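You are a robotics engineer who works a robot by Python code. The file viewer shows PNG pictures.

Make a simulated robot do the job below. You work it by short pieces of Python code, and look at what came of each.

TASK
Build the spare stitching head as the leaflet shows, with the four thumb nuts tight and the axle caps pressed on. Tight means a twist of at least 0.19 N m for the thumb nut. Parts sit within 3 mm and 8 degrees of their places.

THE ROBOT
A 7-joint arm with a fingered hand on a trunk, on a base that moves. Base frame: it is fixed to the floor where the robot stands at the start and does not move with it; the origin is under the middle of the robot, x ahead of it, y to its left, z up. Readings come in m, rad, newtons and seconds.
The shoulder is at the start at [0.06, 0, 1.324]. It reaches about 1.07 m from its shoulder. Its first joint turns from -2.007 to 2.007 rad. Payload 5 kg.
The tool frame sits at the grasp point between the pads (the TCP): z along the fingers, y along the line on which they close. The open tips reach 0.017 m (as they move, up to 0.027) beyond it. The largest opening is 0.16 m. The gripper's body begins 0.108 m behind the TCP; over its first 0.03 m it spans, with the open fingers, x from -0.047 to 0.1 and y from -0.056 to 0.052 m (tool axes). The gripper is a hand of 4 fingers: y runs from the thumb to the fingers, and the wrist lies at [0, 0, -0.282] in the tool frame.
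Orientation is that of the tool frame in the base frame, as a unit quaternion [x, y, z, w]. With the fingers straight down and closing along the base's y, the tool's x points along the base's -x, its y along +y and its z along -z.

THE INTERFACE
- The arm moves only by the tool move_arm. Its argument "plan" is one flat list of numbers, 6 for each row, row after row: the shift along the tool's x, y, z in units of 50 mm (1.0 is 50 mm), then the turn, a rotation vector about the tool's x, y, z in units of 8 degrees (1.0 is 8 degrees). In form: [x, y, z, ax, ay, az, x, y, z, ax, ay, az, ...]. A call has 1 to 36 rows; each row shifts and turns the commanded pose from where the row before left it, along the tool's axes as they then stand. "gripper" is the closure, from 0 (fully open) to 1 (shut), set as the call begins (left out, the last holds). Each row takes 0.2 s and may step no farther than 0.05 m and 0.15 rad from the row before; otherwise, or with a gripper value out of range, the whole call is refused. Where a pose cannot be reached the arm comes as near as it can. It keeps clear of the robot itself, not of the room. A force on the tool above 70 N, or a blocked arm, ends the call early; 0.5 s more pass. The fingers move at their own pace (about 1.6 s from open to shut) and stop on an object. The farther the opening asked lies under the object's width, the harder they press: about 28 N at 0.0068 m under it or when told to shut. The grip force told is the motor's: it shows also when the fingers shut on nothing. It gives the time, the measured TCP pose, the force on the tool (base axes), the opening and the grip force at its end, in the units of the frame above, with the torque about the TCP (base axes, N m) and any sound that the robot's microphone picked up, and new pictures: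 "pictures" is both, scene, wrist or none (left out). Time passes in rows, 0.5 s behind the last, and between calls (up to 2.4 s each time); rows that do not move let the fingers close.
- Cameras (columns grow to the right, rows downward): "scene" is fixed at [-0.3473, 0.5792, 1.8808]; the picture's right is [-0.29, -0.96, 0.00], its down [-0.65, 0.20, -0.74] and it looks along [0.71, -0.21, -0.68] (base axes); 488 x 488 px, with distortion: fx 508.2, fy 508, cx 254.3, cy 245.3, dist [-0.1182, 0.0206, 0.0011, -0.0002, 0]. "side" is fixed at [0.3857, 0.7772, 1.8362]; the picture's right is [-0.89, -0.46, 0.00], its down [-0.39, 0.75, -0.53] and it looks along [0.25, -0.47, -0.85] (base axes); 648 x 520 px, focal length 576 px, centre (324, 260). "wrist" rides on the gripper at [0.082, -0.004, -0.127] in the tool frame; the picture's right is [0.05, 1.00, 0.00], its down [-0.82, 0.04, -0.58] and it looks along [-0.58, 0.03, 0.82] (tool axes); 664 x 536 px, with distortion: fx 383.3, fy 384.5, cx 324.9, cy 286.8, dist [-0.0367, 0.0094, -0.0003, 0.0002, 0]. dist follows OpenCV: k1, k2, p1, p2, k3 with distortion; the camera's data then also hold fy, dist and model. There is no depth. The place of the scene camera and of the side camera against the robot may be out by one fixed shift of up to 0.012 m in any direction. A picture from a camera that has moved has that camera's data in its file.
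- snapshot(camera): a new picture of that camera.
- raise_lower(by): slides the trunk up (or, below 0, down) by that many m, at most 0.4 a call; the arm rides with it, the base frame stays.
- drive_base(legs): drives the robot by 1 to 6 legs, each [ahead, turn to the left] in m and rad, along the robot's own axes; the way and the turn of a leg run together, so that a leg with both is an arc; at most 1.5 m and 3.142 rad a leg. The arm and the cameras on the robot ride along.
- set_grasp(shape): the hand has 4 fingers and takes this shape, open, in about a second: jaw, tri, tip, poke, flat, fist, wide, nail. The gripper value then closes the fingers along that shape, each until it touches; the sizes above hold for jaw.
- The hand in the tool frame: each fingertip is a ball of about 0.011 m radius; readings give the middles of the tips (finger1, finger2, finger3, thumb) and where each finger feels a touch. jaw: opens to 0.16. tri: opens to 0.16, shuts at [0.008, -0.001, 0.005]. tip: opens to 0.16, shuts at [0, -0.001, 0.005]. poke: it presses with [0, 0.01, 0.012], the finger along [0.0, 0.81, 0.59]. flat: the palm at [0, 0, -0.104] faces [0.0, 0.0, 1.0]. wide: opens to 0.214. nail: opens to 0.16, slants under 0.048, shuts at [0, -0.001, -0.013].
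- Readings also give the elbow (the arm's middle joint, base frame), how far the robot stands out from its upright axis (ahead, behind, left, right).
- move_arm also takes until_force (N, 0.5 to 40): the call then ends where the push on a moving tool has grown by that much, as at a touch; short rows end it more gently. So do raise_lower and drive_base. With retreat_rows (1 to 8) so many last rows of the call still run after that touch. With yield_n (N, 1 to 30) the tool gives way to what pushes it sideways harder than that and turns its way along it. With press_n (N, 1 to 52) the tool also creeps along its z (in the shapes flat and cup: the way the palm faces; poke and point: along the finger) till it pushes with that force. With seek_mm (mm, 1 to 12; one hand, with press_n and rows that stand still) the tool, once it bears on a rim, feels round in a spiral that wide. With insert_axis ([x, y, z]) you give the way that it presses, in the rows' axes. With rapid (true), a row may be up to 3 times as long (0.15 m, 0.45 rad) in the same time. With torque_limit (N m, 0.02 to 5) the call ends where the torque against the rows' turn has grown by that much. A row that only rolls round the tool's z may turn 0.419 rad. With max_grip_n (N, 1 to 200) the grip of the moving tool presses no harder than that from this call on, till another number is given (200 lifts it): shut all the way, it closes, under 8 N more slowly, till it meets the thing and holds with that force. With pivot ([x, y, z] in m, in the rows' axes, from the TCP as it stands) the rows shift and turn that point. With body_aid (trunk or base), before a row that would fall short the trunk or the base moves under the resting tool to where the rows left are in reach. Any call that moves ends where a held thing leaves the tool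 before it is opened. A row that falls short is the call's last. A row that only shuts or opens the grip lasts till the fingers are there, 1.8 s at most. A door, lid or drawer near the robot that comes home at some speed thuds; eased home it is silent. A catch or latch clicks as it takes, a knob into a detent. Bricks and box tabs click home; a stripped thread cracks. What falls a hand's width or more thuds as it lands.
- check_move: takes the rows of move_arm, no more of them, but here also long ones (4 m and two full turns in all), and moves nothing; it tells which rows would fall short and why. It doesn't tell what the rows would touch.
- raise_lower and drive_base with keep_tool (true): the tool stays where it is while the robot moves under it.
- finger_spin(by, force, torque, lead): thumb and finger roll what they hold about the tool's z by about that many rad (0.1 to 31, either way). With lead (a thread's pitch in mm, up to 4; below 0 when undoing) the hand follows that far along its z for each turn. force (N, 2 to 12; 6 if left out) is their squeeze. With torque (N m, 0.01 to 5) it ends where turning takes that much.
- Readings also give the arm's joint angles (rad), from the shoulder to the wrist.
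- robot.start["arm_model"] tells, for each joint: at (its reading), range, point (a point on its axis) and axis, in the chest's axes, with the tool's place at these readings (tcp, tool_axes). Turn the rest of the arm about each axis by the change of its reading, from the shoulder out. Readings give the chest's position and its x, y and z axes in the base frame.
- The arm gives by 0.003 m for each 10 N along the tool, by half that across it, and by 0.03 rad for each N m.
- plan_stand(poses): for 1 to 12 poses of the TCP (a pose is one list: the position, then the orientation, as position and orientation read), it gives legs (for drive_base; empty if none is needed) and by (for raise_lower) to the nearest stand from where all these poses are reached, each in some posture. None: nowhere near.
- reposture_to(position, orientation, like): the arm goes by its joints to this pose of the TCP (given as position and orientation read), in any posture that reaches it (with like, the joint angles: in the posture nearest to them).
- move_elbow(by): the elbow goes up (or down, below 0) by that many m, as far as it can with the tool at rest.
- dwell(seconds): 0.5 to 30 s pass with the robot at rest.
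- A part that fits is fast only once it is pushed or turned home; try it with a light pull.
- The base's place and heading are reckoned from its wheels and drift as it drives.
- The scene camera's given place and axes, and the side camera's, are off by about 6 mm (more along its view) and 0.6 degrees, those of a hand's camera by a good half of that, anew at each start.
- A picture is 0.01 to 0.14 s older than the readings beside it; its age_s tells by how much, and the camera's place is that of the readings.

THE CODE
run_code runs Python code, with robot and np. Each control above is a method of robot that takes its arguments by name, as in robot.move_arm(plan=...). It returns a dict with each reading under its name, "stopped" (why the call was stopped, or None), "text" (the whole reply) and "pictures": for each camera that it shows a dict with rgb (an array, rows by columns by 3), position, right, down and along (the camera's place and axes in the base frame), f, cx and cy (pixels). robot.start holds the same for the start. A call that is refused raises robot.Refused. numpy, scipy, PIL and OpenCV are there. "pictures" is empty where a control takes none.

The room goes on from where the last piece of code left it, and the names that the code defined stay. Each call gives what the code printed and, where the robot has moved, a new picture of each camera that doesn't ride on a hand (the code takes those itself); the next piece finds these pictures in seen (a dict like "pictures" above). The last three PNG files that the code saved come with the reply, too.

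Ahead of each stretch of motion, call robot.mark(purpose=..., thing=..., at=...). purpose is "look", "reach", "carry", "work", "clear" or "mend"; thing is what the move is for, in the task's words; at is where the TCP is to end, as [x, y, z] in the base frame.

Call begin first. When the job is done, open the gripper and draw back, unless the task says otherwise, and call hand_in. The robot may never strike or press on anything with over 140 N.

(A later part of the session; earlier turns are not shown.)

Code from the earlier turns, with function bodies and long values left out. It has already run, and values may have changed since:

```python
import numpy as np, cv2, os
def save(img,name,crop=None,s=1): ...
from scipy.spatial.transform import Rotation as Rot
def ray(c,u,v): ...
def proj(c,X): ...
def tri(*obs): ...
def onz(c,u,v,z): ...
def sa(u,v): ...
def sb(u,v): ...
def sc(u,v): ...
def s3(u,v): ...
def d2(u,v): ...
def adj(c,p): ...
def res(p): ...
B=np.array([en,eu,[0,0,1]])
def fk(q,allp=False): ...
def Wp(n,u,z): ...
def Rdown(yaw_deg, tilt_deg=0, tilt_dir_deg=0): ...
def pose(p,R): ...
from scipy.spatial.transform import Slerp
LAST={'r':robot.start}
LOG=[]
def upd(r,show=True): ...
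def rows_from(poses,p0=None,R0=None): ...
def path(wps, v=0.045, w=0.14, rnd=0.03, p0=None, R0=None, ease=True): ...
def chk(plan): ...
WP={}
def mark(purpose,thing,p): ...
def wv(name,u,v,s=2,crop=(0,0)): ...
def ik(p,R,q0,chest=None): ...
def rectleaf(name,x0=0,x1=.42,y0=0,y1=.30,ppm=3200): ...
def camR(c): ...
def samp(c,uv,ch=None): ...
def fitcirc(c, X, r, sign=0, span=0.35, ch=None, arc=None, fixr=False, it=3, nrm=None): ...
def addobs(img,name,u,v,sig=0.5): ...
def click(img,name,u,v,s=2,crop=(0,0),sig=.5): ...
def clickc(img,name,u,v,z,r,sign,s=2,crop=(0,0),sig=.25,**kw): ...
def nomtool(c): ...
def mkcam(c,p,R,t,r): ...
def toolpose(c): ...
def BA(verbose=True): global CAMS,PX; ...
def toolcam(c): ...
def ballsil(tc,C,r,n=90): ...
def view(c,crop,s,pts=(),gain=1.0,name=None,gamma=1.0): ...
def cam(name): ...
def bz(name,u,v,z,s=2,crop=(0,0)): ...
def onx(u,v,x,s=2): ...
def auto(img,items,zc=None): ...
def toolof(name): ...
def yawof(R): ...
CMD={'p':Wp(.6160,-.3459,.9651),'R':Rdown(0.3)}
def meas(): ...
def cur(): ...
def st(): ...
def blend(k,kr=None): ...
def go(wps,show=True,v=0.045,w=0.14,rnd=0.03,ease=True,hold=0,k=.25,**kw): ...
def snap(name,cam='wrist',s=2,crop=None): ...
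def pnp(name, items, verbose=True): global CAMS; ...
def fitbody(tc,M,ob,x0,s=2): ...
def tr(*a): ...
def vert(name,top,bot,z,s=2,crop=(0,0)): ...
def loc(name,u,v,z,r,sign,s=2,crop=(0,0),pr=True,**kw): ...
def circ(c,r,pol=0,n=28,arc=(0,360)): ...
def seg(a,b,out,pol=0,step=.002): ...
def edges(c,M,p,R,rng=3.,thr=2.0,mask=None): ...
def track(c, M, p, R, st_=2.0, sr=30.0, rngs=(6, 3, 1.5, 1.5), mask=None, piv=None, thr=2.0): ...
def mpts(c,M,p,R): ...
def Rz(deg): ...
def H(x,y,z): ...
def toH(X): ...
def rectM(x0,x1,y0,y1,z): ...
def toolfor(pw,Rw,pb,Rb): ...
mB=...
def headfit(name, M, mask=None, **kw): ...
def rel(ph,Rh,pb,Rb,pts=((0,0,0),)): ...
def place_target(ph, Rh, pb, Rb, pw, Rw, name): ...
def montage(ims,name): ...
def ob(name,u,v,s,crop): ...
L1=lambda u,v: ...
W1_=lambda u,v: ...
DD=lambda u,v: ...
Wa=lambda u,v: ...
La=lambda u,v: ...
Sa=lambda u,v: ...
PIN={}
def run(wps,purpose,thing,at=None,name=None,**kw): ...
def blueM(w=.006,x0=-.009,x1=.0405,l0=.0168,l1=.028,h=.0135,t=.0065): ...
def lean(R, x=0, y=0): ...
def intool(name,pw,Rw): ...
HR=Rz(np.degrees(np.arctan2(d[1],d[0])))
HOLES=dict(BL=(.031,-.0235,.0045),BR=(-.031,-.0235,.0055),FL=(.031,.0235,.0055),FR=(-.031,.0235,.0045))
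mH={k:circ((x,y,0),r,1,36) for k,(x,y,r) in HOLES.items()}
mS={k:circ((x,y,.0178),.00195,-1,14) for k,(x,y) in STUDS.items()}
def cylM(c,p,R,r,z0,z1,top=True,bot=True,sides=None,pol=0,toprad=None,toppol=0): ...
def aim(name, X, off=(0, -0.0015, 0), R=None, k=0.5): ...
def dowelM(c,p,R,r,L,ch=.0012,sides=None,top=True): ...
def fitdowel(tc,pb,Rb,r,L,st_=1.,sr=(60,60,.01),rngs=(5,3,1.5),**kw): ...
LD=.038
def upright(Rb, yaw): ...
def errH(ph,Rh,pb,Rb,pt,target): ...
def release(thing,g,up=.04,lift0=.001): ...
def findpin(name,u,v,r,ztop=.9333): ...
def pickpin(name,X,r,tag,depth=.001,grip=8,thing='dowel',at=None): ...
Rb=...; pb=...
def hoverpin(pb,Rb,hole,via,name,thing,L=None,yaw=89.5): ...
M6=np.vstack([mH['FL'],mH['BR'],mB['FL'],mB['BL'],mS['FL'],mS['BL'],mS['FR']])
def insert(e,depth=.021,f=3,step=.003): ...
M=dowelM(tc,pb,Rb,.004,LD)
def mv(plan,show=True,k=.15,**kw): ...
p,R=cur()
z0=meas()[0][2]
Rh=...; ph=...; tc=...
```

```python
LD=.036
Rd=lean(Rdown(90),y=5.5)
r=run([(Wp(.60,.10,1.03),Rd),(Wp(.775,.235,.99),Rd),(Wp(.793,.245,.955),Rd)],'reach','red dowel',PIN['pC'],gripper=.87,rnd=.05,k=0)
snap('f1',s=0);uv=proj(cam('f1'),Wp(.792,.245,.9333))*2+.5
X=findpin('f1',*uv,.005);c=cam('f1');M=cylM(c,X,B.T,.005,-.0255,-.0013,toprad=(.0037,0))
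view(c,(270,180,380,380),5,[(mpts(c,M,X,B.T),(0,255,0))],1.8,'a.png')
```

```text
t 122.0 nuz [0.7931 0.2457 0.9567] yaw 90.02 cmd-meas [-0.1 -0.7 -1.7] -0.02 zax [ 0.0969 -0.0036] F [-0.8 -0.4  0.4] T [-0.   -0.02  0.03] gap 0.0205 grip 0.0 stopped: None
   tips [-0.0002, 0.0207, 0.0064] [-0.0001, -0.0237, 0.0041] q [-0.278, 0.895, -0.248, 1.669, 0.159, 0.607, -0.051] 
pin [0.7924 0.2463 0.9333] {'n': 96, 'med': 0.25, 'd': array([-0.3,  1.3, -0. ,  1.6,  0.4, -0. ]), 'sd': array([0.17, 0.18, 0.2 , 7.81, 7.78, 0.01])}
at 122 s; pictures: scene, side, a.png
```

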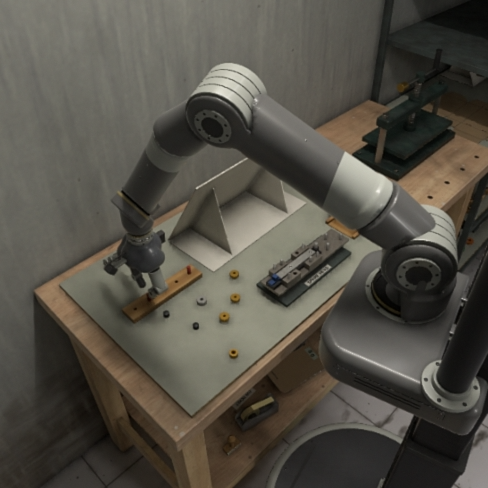

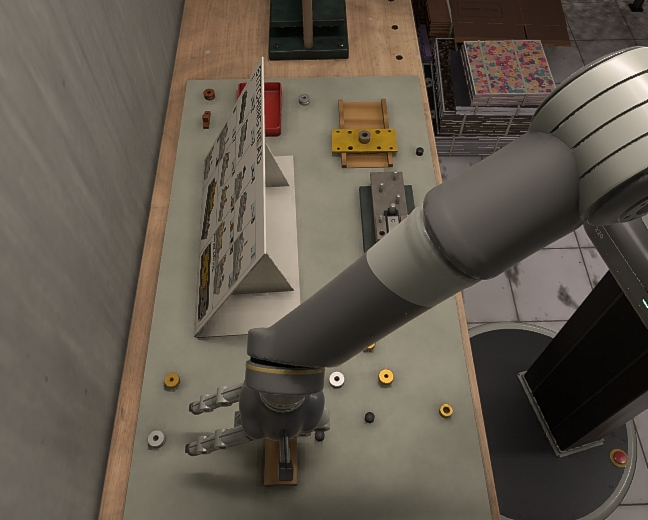

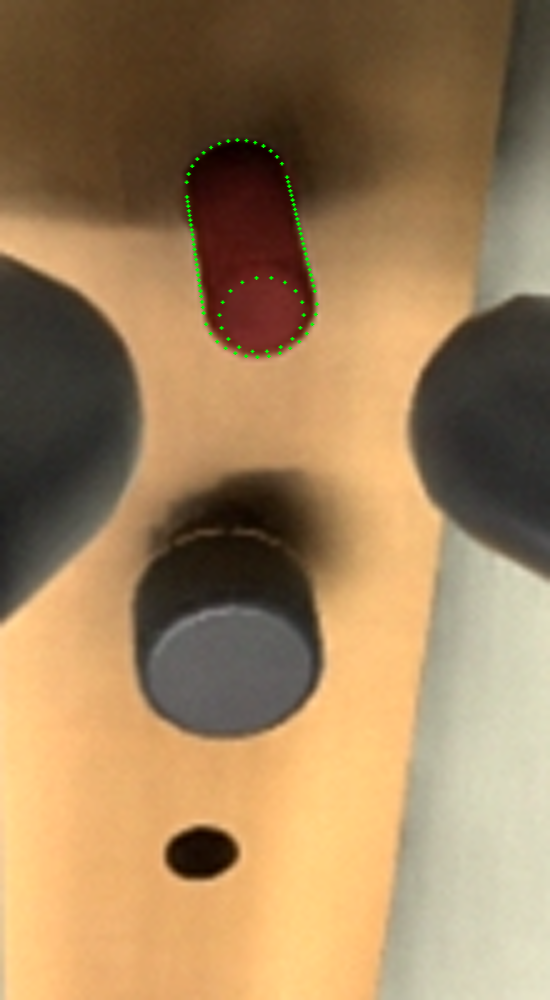

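```python
pb,Rb=pickpin('f1',X,.005,'f2',thing='red dowel',at=H(-.031,-.0235,.02))
tc=toolcam(WP['f2b'])
pb,Rb,i,M=fitdowel(tc,pb,Rb,.005,LD,st_=np.array([1,1,.3]),sr=(30,30,.01),rngs=(3,1.5),sides=(-.0348,-.02));print(pb,Rb[:,2],i)
view(tc,(280,180,370,300),9,[(mpts(tc,M,pb,Rb),(0,255,0))],2,'a.png')
if i['med']<.35 and i['n']>55:
    hoverpin(pb,Rb,'BR',[Wp(.76,.23,1.015),Wp(.62,.10,1.045)],'f3','red dowel')
    M7=np.vstack([mH['FL'],mB['FL'],mB['BL'],mS['FL'],mS['BL'],mS['BR']])
    tc,ph,Rh=headfit('f3',M7)
    pb2,Rb2,i,M=fitdowel(tc,pb,Rb,.005,LD,st_=np.array([.3,.3,.2]),sr=(15,15,.01),rngs=(2,1.5),sides=(-.0348,-.02));print(pb2,Rb2[:,2],i)
    e=errH(ph,Rh,pb2,Rb2,(0,0,-LD),(-.031,-.0235,0));print(e*1000)
    montage([view(tc,(290,190,350,300),9,[(mpts(tc,M,pb2,Rb2),(0,255,255)),(mpts(tc,mH['BR'],ph,Rh),(0,255,0))],2.5),view(tc,(160,0,400,330),3,[(mpts(tc,M7,ph,Rh),(0,255,0))],1.8)],'b.png')
```

```text
t 123.3 nuz [0.7912 0.2482 0.932 ] yaw 90.03 cmd-meas [ 2.6 -1.6  0.4] -0.03 zax [ 0.0976 -0.0008] F [1.1 1.2 0.6] T [-0.   -0.02 -0.05] gap 0.0205 grip 0.1 stopped: None
   tips [-0.0002, 0.0207, 0.0064] [-0.0001, -0.0237, 0.0041] q [-0.272, 0.941, -0.234, 1.655, 0.178, 0.567, -0.042] 
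in tool [-0.0019  0.0005 -0.0013] {'n': 94, 'med': 0.28, 'd': array([-0.1, -1.3,  0.1,  0.9, -0.5, -0. ]), 'sd': array([0.24, 0.1 , 0.29, 4.42, 4.74, 0.01])}
t 125.5 nuz [0.7934 0.2458 0.9329] yaw 90.03 cmd-meas [ 1.  -0.2 -0.5] -0.02 zax [ 0.0976 -0.0008] F [-0.1  0.  -0.5] T [-0.01 -0.04  0.03] gap 0.0065 grip 8.0 stopped: None
   tips [-0.0001, 0.0127, 0.0055] [-0.0003, -0.0155, 0.0043] q [-0.267, 0.942, -0.232, 1.651, 0.178, 0.569, -0.044] {'mean force': [-0.1, 0.01, 0.09], 'touch': [None, [-0.0008, 0.004, 0.0049], None, [-0.0016, -0.0057, 0.0048]]}
t 127.0 nuz [0.7934 0.2452 0.9676] yaw 90.03 cmd-meas [ 1.   0.4 -0.2] -0.03 zax [0.0983 0.0019] F [-1.3 -0.1 -0.3] T [ 0.   -0.01  0.  ] gap 0.0065 grip 7.9 stopped: None
   tips [-0.0001, 0.0127, 0.0055] [-0.0003, -0.0155, 0.0043] q [-0.281, 0.873, -0.251, 1.672, 0.147, 0.625, -0.051] {'touch': [None, [-0.0011, 0.0042, 0.005], None, [-0.0019, -0.0059, 0.005]]}
held [-0.0007 -0.0012 -0.0016] [ 0.0091  0.0847 -0.9964] {'n': 79, 'med': 0.22, 'd': array([ -0.1,  -0.2,   0. , -15.4,  -9.1,  -0. ]), 'sd': array([0.32, 0.18, 0.38, 7.11, 8.35, 0.01])}
[-0.0007 -0.0012 -0.0015] [ 0.01    0.0835 -0.9965] {'n': 74, 'med': 0.22, 'd': array([ 0. , -0. ,  0. , -1.2, -0.9, -0. ]), 'sd': array([0.28, 0.18, 0.29, 7.1 , 8.27, 0.01])}
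t 130.9 nuz [ 0.6033 -0.1146  0.9915] yaw 89.79 cmd-meas [0.4 0.9 0.4] -0.26 zax [0.082 0.006] F [0.8 0.  0. ] T [0.01 0.03 0.  ] gap 0.006 grip 8.5 stopped: None
   tips [-0.0001, 0.0127, 0.0055] [-0.0003, -0.0155, 0.0043] q [0.595, 0.546, -0.103, 2.271, 0.279, 0.312, -0.852] {'touch': [None, [-0.0017, 0.004, 0.0048], None, [-0.0023, -0.0063, 0.0052]]}
head {'n': 137, 'med': 0.26, 'd': array([ 0.2,  0.2,  0.3, -0. , -0. ,  0.1]), 'sd': array([0.12, 0.17, 0.3 , 1.96, 1.93, 1.97])} tool [ 0.6025 -0.1137  0.9917] yaw 89.77 cmd-true [ 1.1 -0.1  0.2] -0.22
[-0.0008 -0.0011 -0.0016] [ 0.0088  0.083  -0.9965] {'n': 73, 'med': 0.15, 'd': array([-0.1,  0.1, -0. , -0.5,  1.2,  0. ]), 'sd': array([0.18, 0.17, 0.19, 6.72, 7.39, 0.01])}
[ 0.2027 -1.0878 -3.8341]
[540, 720]
at 131 s; pictures: scene, side, a.png, b.png
```

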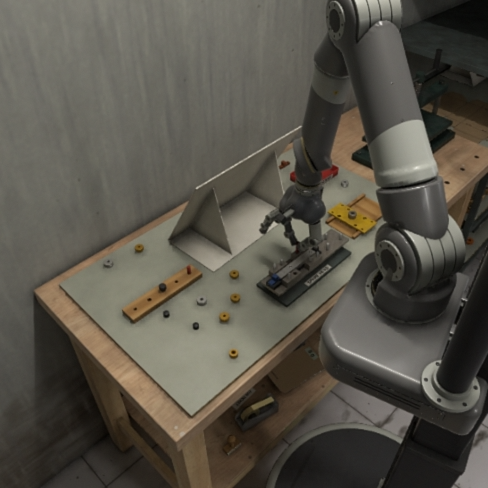

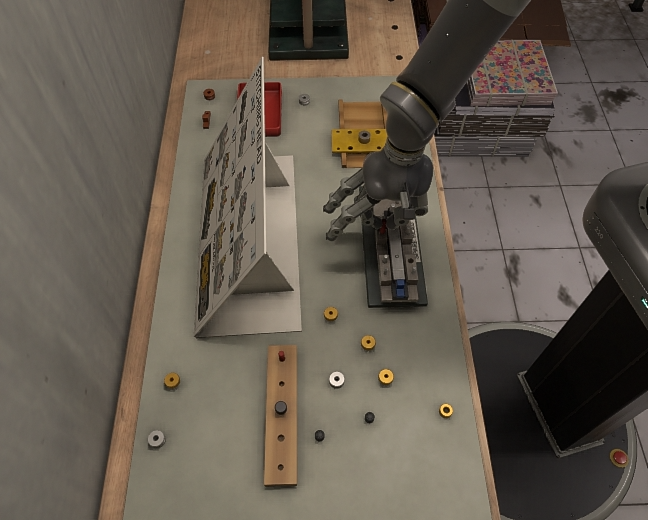

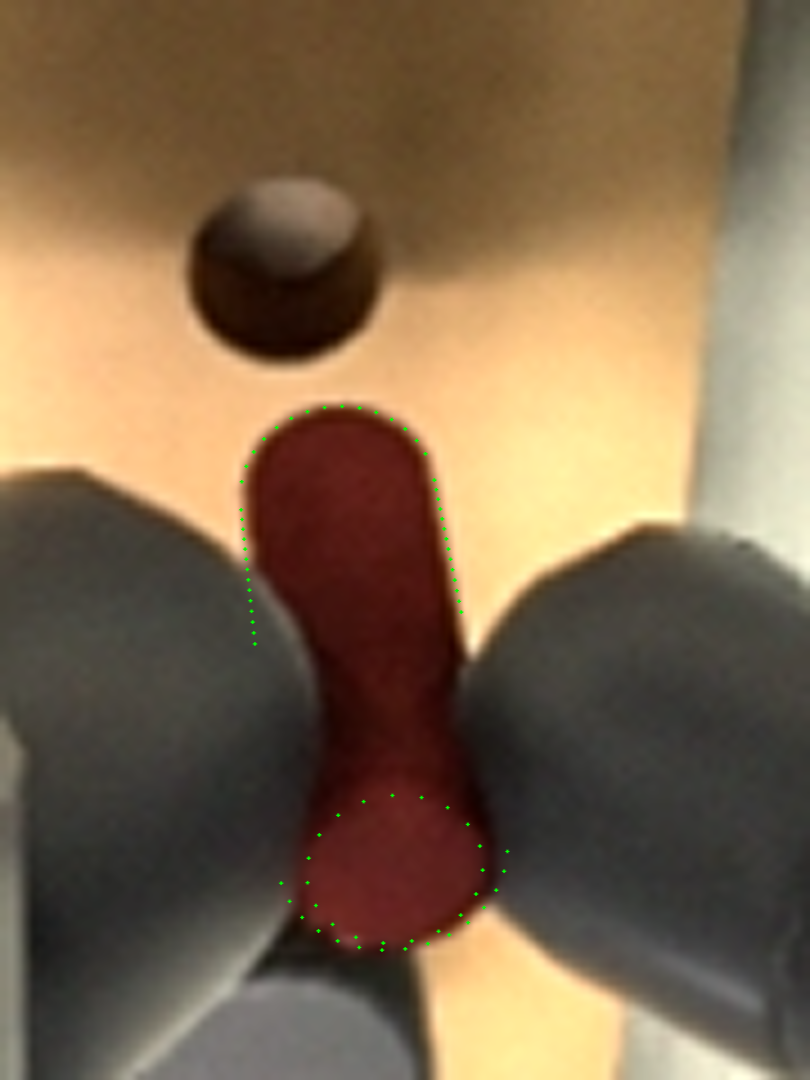

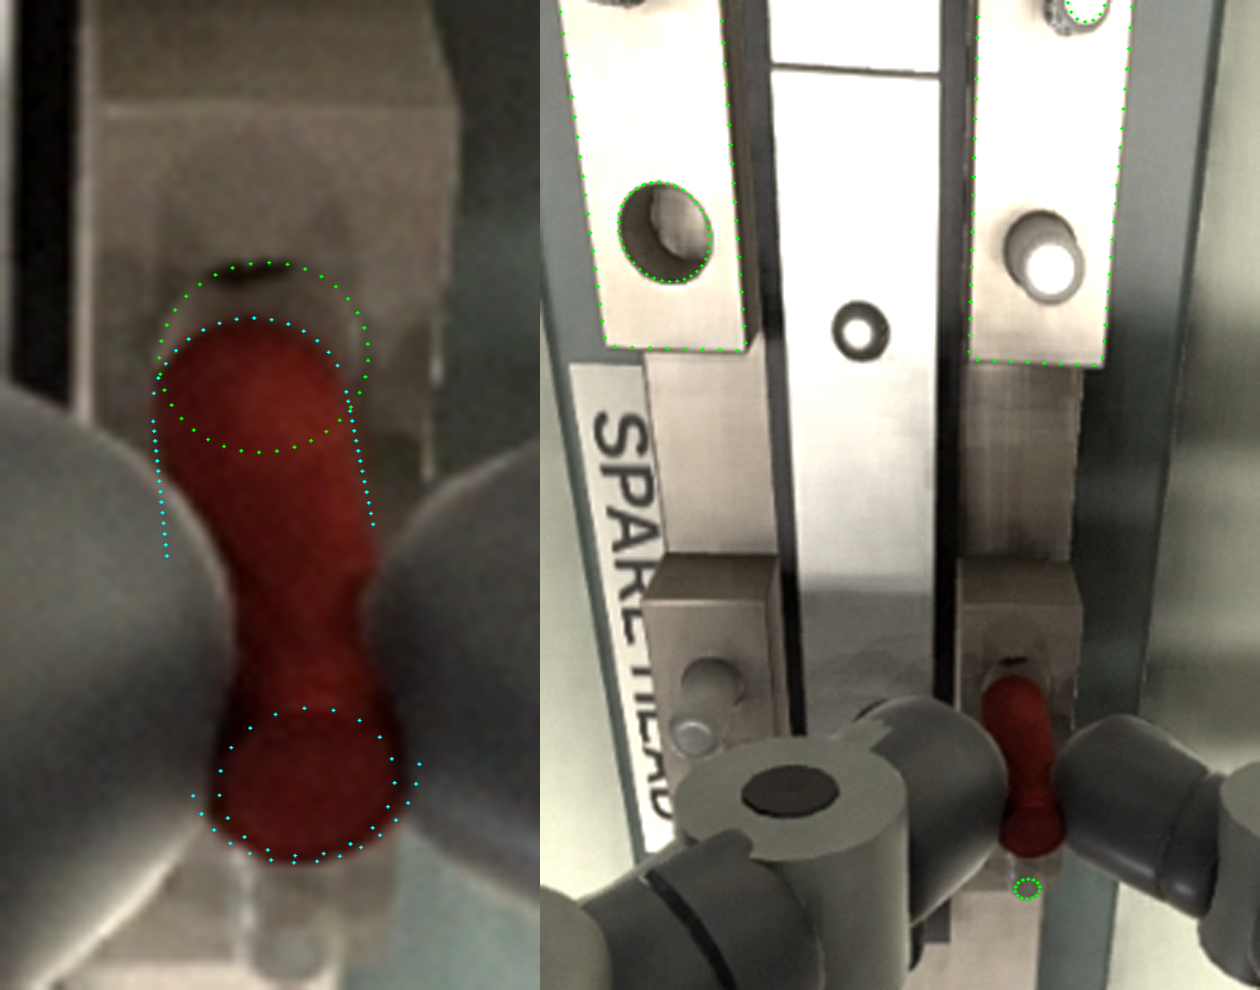

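```python
z0=meas()[0][2]
r=insert([.0002,-.0007],.0195,f=3.5)
print('sunk',z0-meas()[0][2])
if z0-meas()[0][2]>.013:
    release('red dowel',.88,.035)
    snap('f4',s=0);tc,ph,Rh=headfit('f4',M7)
    view(tc,(200,60,420,320),5,[(proj(tc,[ph+Rh@[x,y,z] for z in(0,.017) for x,y,_ in HOLES.values()]),(0,255,0))],1.8,'a.png')
else:
    snap('f4',s=0);tc,ph,Rh=headfit('f4',M7);print(errH(ph,Rh,pb,Rb,(0,0,-LD),(-.031,-.0235,0))*1000)
    view(tc,(290,190,350,300),9,[(mpts(tc,mH['BR'],ph,Rh),(0,255,0))],2.5,'a.png')
```

```text
t 133.0 nuz [ 0.6039 -0.112   0.9732] yaw 89.69 cmd-meas [ 0.4 -1.6 -1. ] -0.14 zax [0.081  0.0077] F [ 0.5  0.4 -0.5] T [-0.02  0.02  0.01] gap 0.006 grip 7.8 stopped: None
   tips [-0.0001, 0.0127, 0.0055] [-0.0003, -0.0155, 0.0043] q [0.618, 0.597, -0.075, 2.26, 0.302, 0.265, -0.852] {'touch': [None, [-0.0009, 0.004, 0.0045], None, [-0.0023, -0.006, 0.005]]}
sunk 0.018300000000000094
head {'n': 140, 'med': 0.26, 'd': array([-0. , -0.2, -0.9,  0.1,  0.1, -0.3]), 'sd': array([0.15, 0.19, 0.35, 1.96, 1.95, 2.05])} tool [ 0.6038 -0.1137  1.0088] yaw 89.76 cmd-true [ 0.3  0.5 -0.2] -0.16
at 135 s; pictures: scene, side, a.png
```

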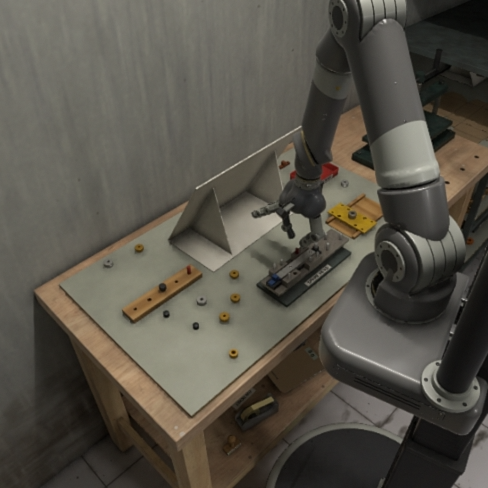

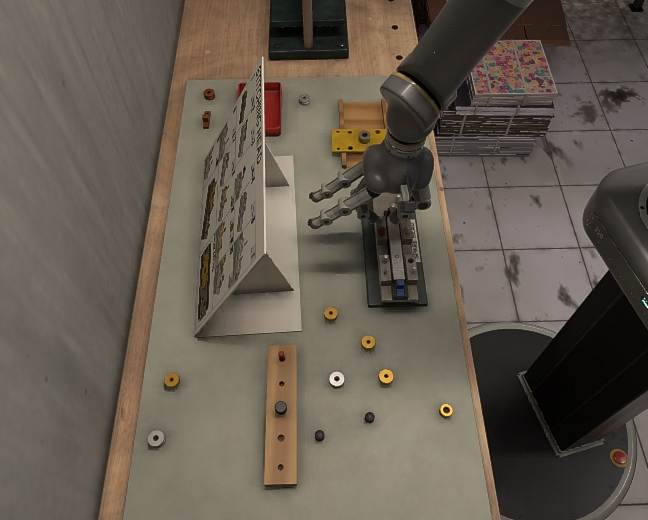

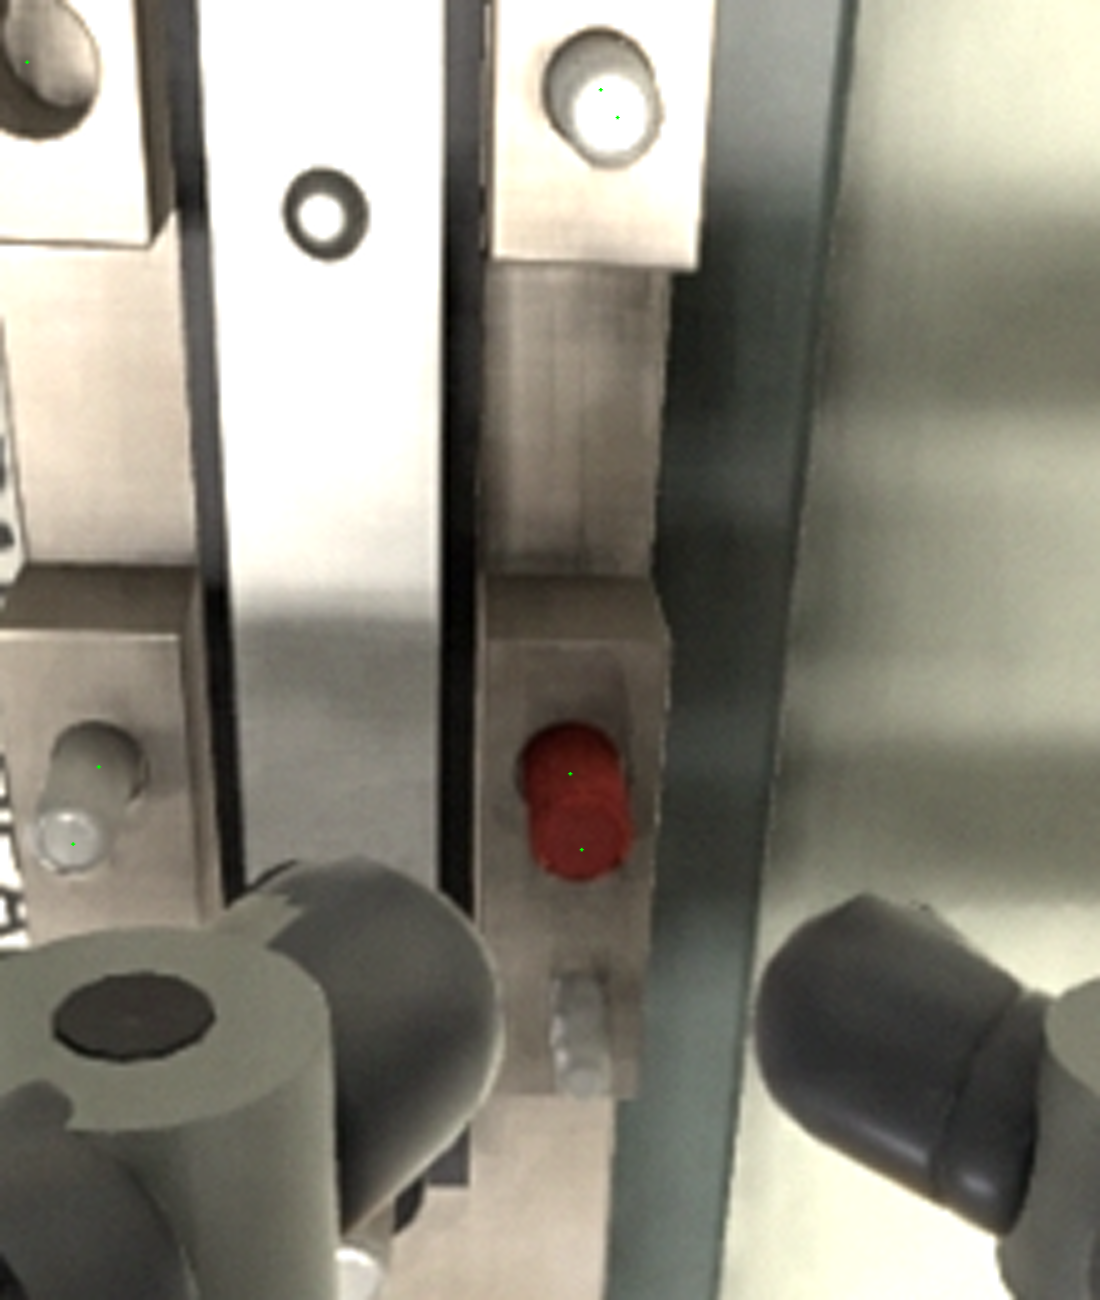

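```python
Rd=lean(Rdown(115),x=-10,y=5)
print(B@Rd[:,2])
r=run([(Wp(.61,.06,1.025),Rdown(105)),(Wp(.66,.135,1.01),Rd),(Wp(.775,.118,.985),Rd),(Wp(.7915,.1115,.955),Rd)],'reach','red dowel',PIN['pA'],gripper=.87,rnd=.04,k=0)
snap('i1',s=2);uv=proj(cam('i1'),Wp(.7905,.111,.9333))*2+.5
X=findpin('i1',*uv,.005);c=cam('i1');M=cylM(c,X,B.T,.005,-.0255,-.0013,toprad=(.0037,0))
view(c,(270,180,380,330),5,[(mpts(c,M,X,B.T),(0,255,0))],1.8,'a.png')
```

```text
[ 0.1519 -0.1205 -0.981 ]
t 137.7 nuz [0.7911 0.1104 0.9564] yaw 114.82 cmd-meas [ 0.4  1.1 -1.4] -0.26 zax [ 0.1533 -0.1212] F [ 0.8 -1.2  0.1] T [ 0.   -0.01  0.  ] gap 0.021 grip 0.0 stopped: None
   tips [-0.0003, 0.0212, 0.0074] [-0.0007, -0.0228, 0.0037] q [-0.133, 0.843, -0.26, 1.813, 0.003, 0.438, -0.44] 
pin [0.7905 0.1107 0.9333] {'n': 94, 'med': 0.22, 'd': array([ 0.1, -0.2, -0. , -2. , -2.7, -0. ]), 'sd': array([0.21, 0.15, 0.2 , 7.42, 8.46, 0.01])}
at 138 s; pictures: scene, side, i1.png, a.png
```

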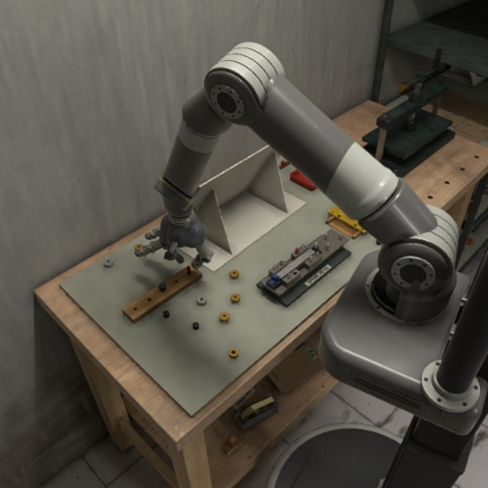

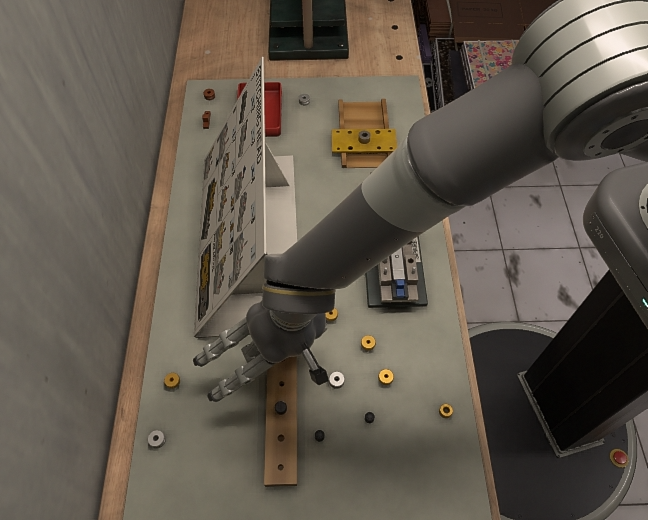

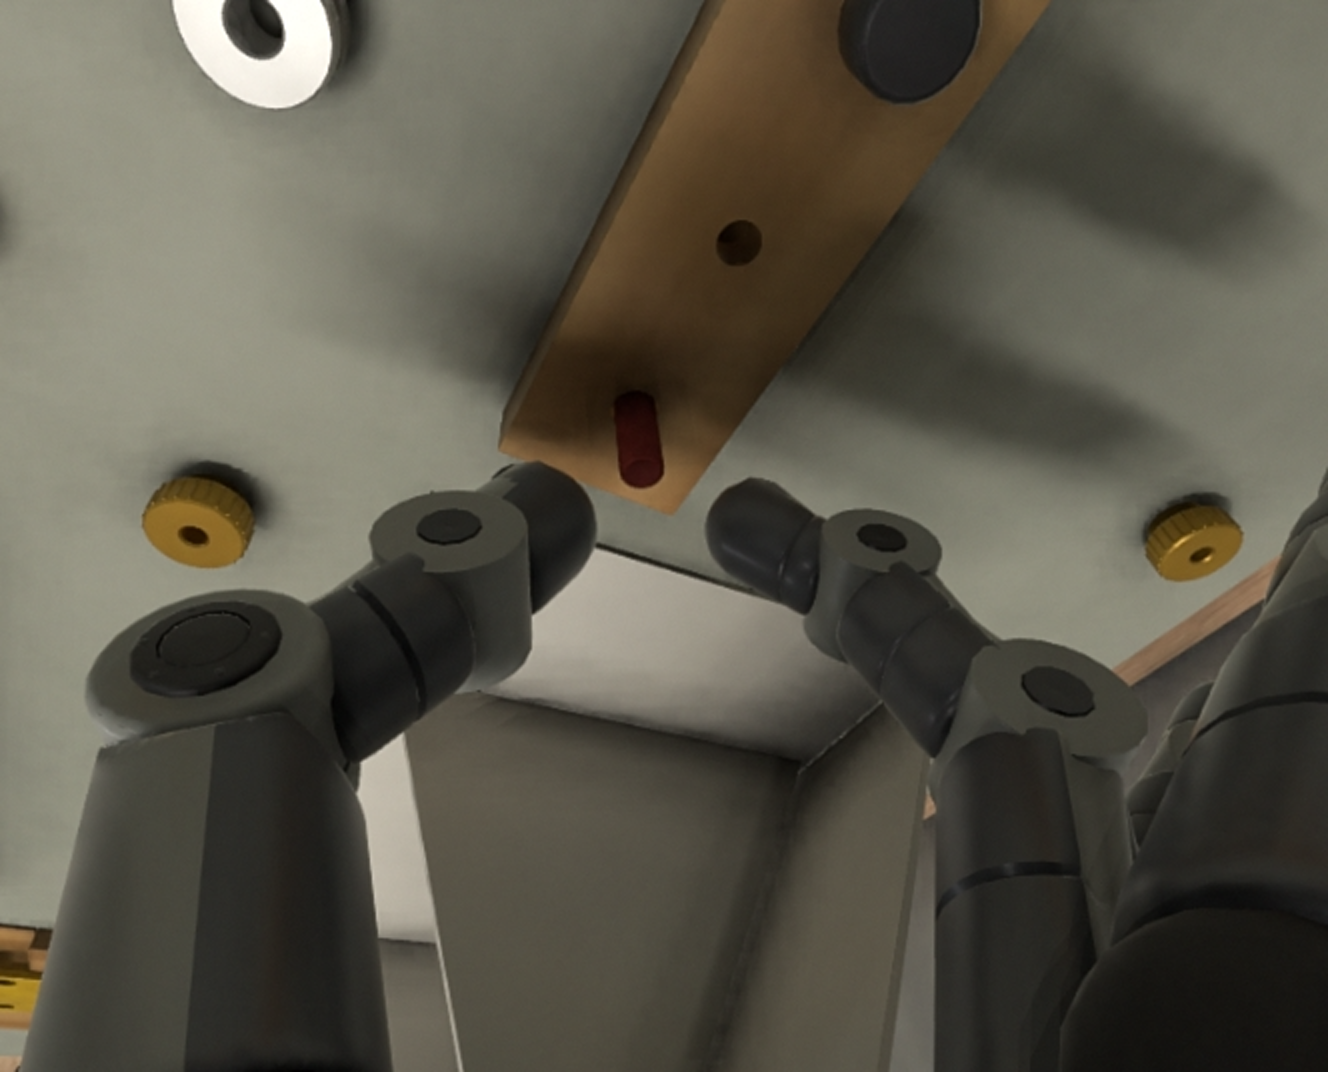

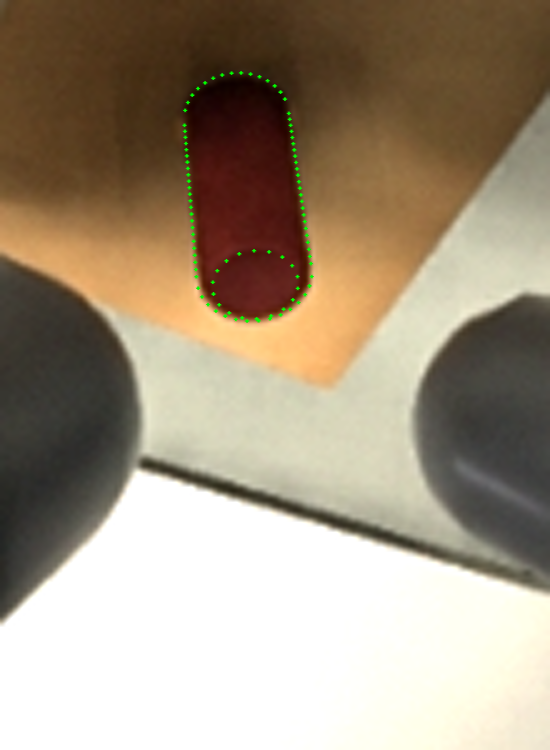

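```python
_,R=cur()
Xs=X-[0,0,.006]-R@[0,-.0018,.0046]+R@np.array([-.0003,-.0013,-.001])
def pickpin2(X,r,tag,grip=8,thing='dowel',at=None,L=None,expo=.0255,dz=.006):
    p,R=cur();g=X-[0,0,dz]-R@[0,-.0018,.0046]
    go([(g+[0,0,.008],R),(g,R)],v=.007,k=.2)
    c=snap(tag+'a',s=0);tc=toolcam(c)
    pb,Rb=intool(tag+'a',X,B.T);M=cylM(tc,pb,Rb,r,-expo,-.0013,toprad=(r-.0013,0),toppol=0)
    pb,Rb,i=track(tc,M,pb,Rb,st_=np.array([1,1,.3]),sr=np.array([5,5,.01]),rngs=(4,2,1.5));print('in tool',pb,i)
    e=(pb+Rb@[0,0,-dz])-np.array([0,-.0018,0]);e[2]=0
    mark('carry',thing,at);p,R=cur();tr_=np.abs(e).max()>.0014
    if tr_: mv(rows_from([(p+R@e*.6,R)]),show=False,k=0)
    mv([0]*6*2,gripper=1,max_grip_n=grip,k=0)
    p,R=cur();go([(p+[0,0,.014],R),(p+[0,0,.032],R)],v=.012,k=.1)
    c=snap(tag+'b',s=0);tc=toolcam(c)
    return tc,np.array([pb[0]-e[0]*.6*tr_,-.001,pb[2]-.0003]),Rb
tc,pb,Rb=pickpin2(X,.005,'i2',thing='red dowel',at=H(.031,.0235,.02))
for it in range(2): pb,Rb,i,M=fitdowel(tc,pb,Rb,.005,LD,st_=np.array([1,1,.3]),sr=(30,30,.01),sides=(-.0348,-.02));print(pb,Rb[:,2],i)
view(tc,(280,170,370,300),8,[(mpts(tc,M,pb,Rb),(0,255,0))],2,'a.png')
if i['med']<.35 and i['n']>55:
    p,R=cur();run([(Wp(.765,.125,1.005),R),(Wp(.68,.13,1.025),R)],'carry','red dowel',H(.031,.0235,.02),k=0,show=False,ease=True) if 0 else None
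    x,y,_=HOLES['FL'];Rt=upright(Rb,92);pt=H(x,y,.004+LD)-Rt@pb
    r=run([(Wp(.765,.125,1.005),R),(Wp(.65,.13,1.03),R),(pt+[0,0,.033],Rt),(pt+[0,0,.006],Rt)],'carry','red dowel',pt-[0,0,.02],rnd=.04,k=0,show=False)
    r=go([(pt,Rt)],v=.004,ease=False,k=.1);snap('i3',s=0)
    M8=np.vstack([mB['FL'][mB['FL'][:,0]>.04],mB['BL'][mB['BL'][:,0]>.04],mS['FL'],mS['BL'],mS['FR']])
    tc,ph,Rh=headfit('i3',M8)
    pb2,Rb2,i,M=fitdowel(tc,pb,Rb,.005,LD,st_=np.array([.3,.3,.2]),sr=(15,15,.01),rngs=(2,1.5),sides=(-.0348,-.02));print(pb2,Rb2[:,2],i)
    e=errH(ph,Rh,pb2,Rb2,(0,0,-LD),(x,y,0));print(e*1000)
    montage([view(tc,(290,180,350,300),8,[(mpts(tc,M,pb2,Rb2),(0,255,255)),(mpts(tc,mH['FL'],ph,Rh),(0,255,0))],2.5),view(tc,(260,30,500,360),3,[(mpts(tc,M8,ph,Rh),(0,255,0))],1.8)],'b.png')
```

```text
t 138.9 nuz [0.7913 0.11   0.9322] yaw 114.60 cmd-meas [ 0.2  2.  -0.2] -0.04 zax [ 0.153  -0.1214] F [-0.1  0.7  0. ] T [-0.02 -0.03  0.03] gap 0.021 grip 0.0 stopped: None
   tips [-0.0003, 0.0212, 0.0074] [-0.0007, -0.0228, 0.0037] q [-0.124, 0.892, -0.248, 1.799, 0.019, 0.396, -0.426] 
in tool [-0.0002 -0.001  -0.0008] {'n': 91, 'med': 0.29, 'd': array([ 0. , -0.7,  0.1,  0. , -0.8, -0. ]), 'sd': array([0.24, 0.1 , 0.29, 4.51, 4.87, 0.01])}
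t 140.6 nuz [0.7911 0.1101 0.9322] yaw 114.60 cmd-meas [ 0.3  1.5 -0.2] -0.04 zax [ 0.153  -0.1214] F [-0.6 -0.9 -0.8] T [ 0.04 -0.01  0.  ] gap 0.0077 grip 8.5 stopped: None
   tips [-0.0005, 0.0118, 0.0061] [0.0001, -0.0166, 0.0039] q [-0.124, 0.892, -0.248, 1.799, 0.019, 0.396, -0.426] {'mean force': [0.07, 0.07, 0.03], 'touch': [None, [-0.0006, 0.0042, 0.0055], None, [0.0, -0.0062, 0.0037]]}
t 141.8 nuz [0.7911 0.1116 0.9654] yaw 114.60 cmd-meas [ 0.3  0.1 -1.4] -0.04 zax [ 0.153  -0.1214] F [-0.8 -0.   0.4] T [ 0.02 -0.    0.  ] gap 0.0077 grip 7.9 stopped: None
   tips [-0.0005, 0.0118, 0.0061] [0.0001, -0.0166, 0.0039] q [-0.136, 0.822, -0.264, 1.82, -0.007, 0.452, -0.438] {'touch': [None, [-0.0003, 0.0043, 0.0052], None, [0.0001, -0.0066, 0.003]]}
[-0.0007 -0.0013 -0.0011] [-0.1648  0.0765 -0.9834] {'n': 75, 'med': 0.19, 'd': array([ -0.4,  -0.3,   0. , -10.9,  -7.6,   0. ]), 'sd': array([0.26, 0.21, 0.29, 8.33, 8.58, 0.01])}
[-0.0007 -0.0013 -0.0011] [-0.1646  0.0741 -0.9836] {'n': 75, 'med': 0.21, 'd': array([-0. , -0.1,  0. , -2.4, -0.3,  0. ]), 'sd': array([0.26, 0.22, 0.29, 8.49, 8.61, 0.01])}
t 145.2 nuz [ 0.5569 -0.0503  0.9937] yaw 91.71 cmd-meas [ 0.3 -1.1 -1.4] -0.07 zax [ 0.0795 -0.1615] F [-1.2  0.3 -0.7] T [-0.05  0.01 -0.01] gap 0.0078 grip 8.0 stopped: None
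   tips [-0.0005, 0.0118, 0.0061] [0.0006, -0.016, 0.0022] q [0.115, 0.497, -0.33, 2.491, 0.096, 0.086, -0.33] {'touch': [None, [-0.0012, 0.0039, 0.005], None, [0.0001, -0.0054, 0.0036]]}
head {'n': 104, 'med': 0.3, 'd': array([ 0.4,  0.4, -1.3, -0.1, -0.3, -1.4]), 'sd': array([0.21, 0.14, 0.37, 1.94, 1.86, 2.13])} tool [ 0.5566 -0.0506  0.9922] yaw 91.77 cmd-true [ 0.6 -0.7  0.2] -0.12
[-0.0008 -0.0013 -0.0011] [-0.1664  0.0788 -0.9829] {'n': 75, 'med': 0.21, 'd': array([-0.2,  0. , -0. ,  4.8,  1.9, -0. ]), 'sd': array([0.2 , 0.18, 0.19, 6.7 , 8.09, 0.01])}
[-0.8359 -0.8551 -3.979 ]
[480, 720]
at 145 s; pictures: scene, side, a.png, b.png
```

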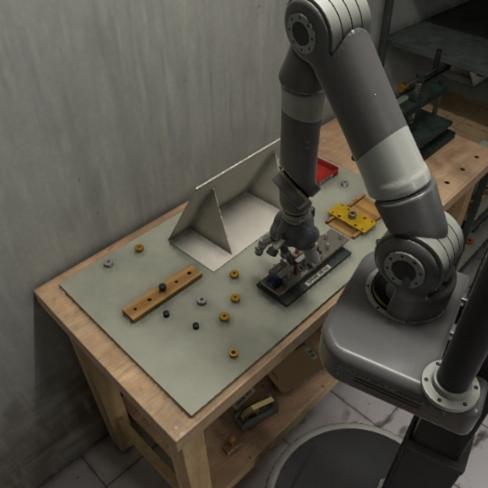

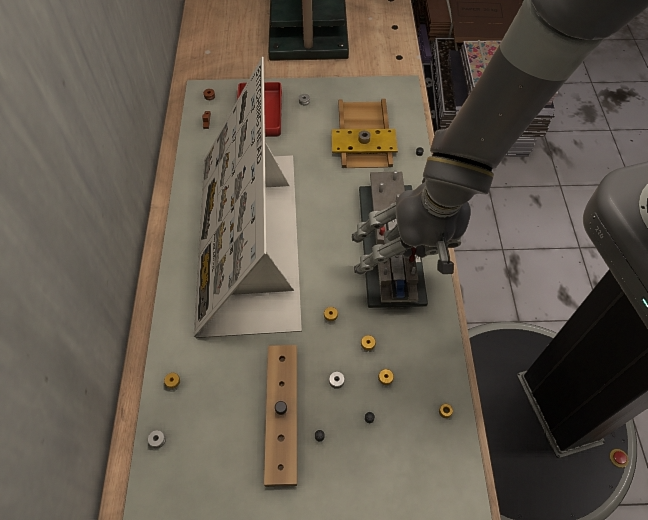

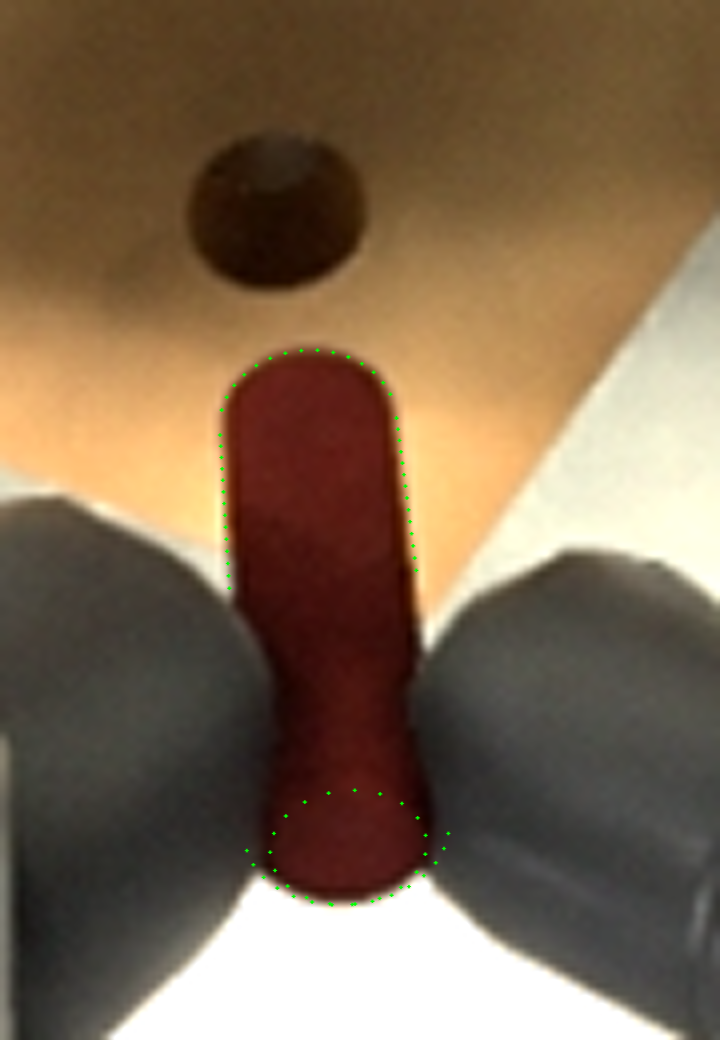

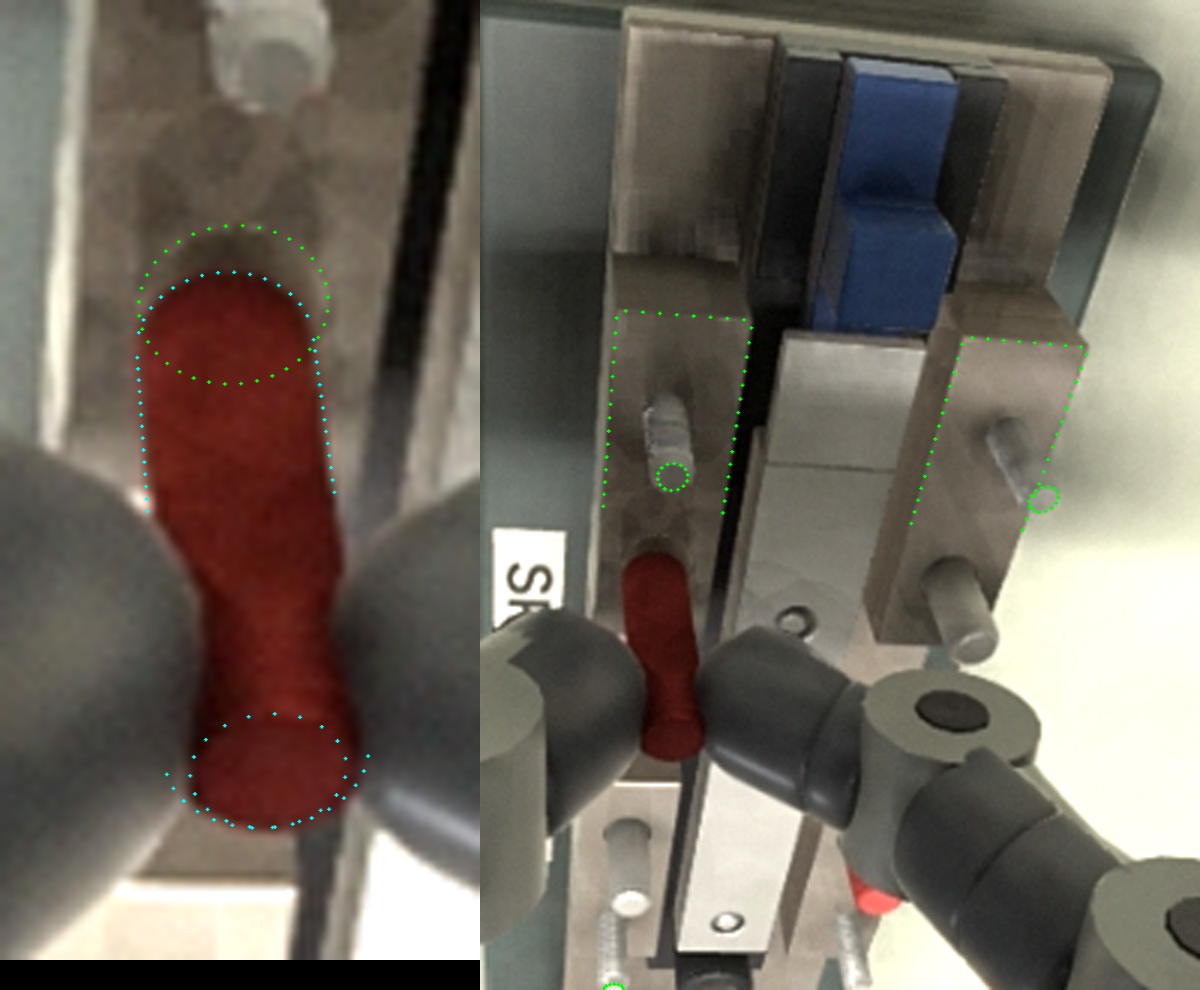

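```python
z0=meas()[0][2]
r=insert([-.0005,-.0006],.0195,f=3.5)
print('sunk',z0-meas()[0][2])
if z0-meas()[0][2]>.013:
    release('red dowel',.88,.04)
    snap('i4',s=0);tc,ph,Rh=headfit('i4',M8)
    view(tc,(260,60,480,340),5,[(proj(tc,[ph+Rh@[x,y,z] for z in(0,.017) for x,y,_ in HOLES.values()]),(0,255,0))],1.8,'a.png')
else:
    snap('i4',s=0);tc,ph,Rh=headfit('i4',M8);print(errH(ph,Rh,pb,Rb,(0,0,-LD),(.031,.0235,0))*1000)
    view(tc,(290,180,350,300),9,[(mpts(tc,mH['FL'],ph,Rh),(0,255,0))],2.5,'a.png')
```

```text
t 147.4 nuz [ 0.5579 -0.0516  0.9734] yaw 91.71 cmd-meas [-0.1 -0.2 -0.7] -0.06 zax [ 0.0795 -0.1615] F [-0.8  0.7  0. ] T [-0.02  0.01  0.03] gap 0.0078 grip 8.1 stopped: None
   tips [-0.0005, 0.0118, 0.0061] [0.0006, -0.016, 0.0022] q [0.157, 0.557, -0.286, 2.477, 0.115, 0.028, -0.316] {'touch': [None, [-0.0005, 0.0043, 0.0044], None, [-0.0002, -0.006, 0.004]]}
sunk 0.020299999999999985
head {'n': 113, 'med': 0.25, 'd': array([ 1. , -0.4, -0.8,  0.4, -0.2, -1.7]), 'sd': array([0.2 , 0.15, 0.42, 1.94, 1.86, 2.04])} tool [ 0.5574 -0.051   1.015 ] yaw 91.76 cmd-true [ 0.3 -0.6 -0.9] -0.09
at 149 s; pictures: scene, side, a.png
```

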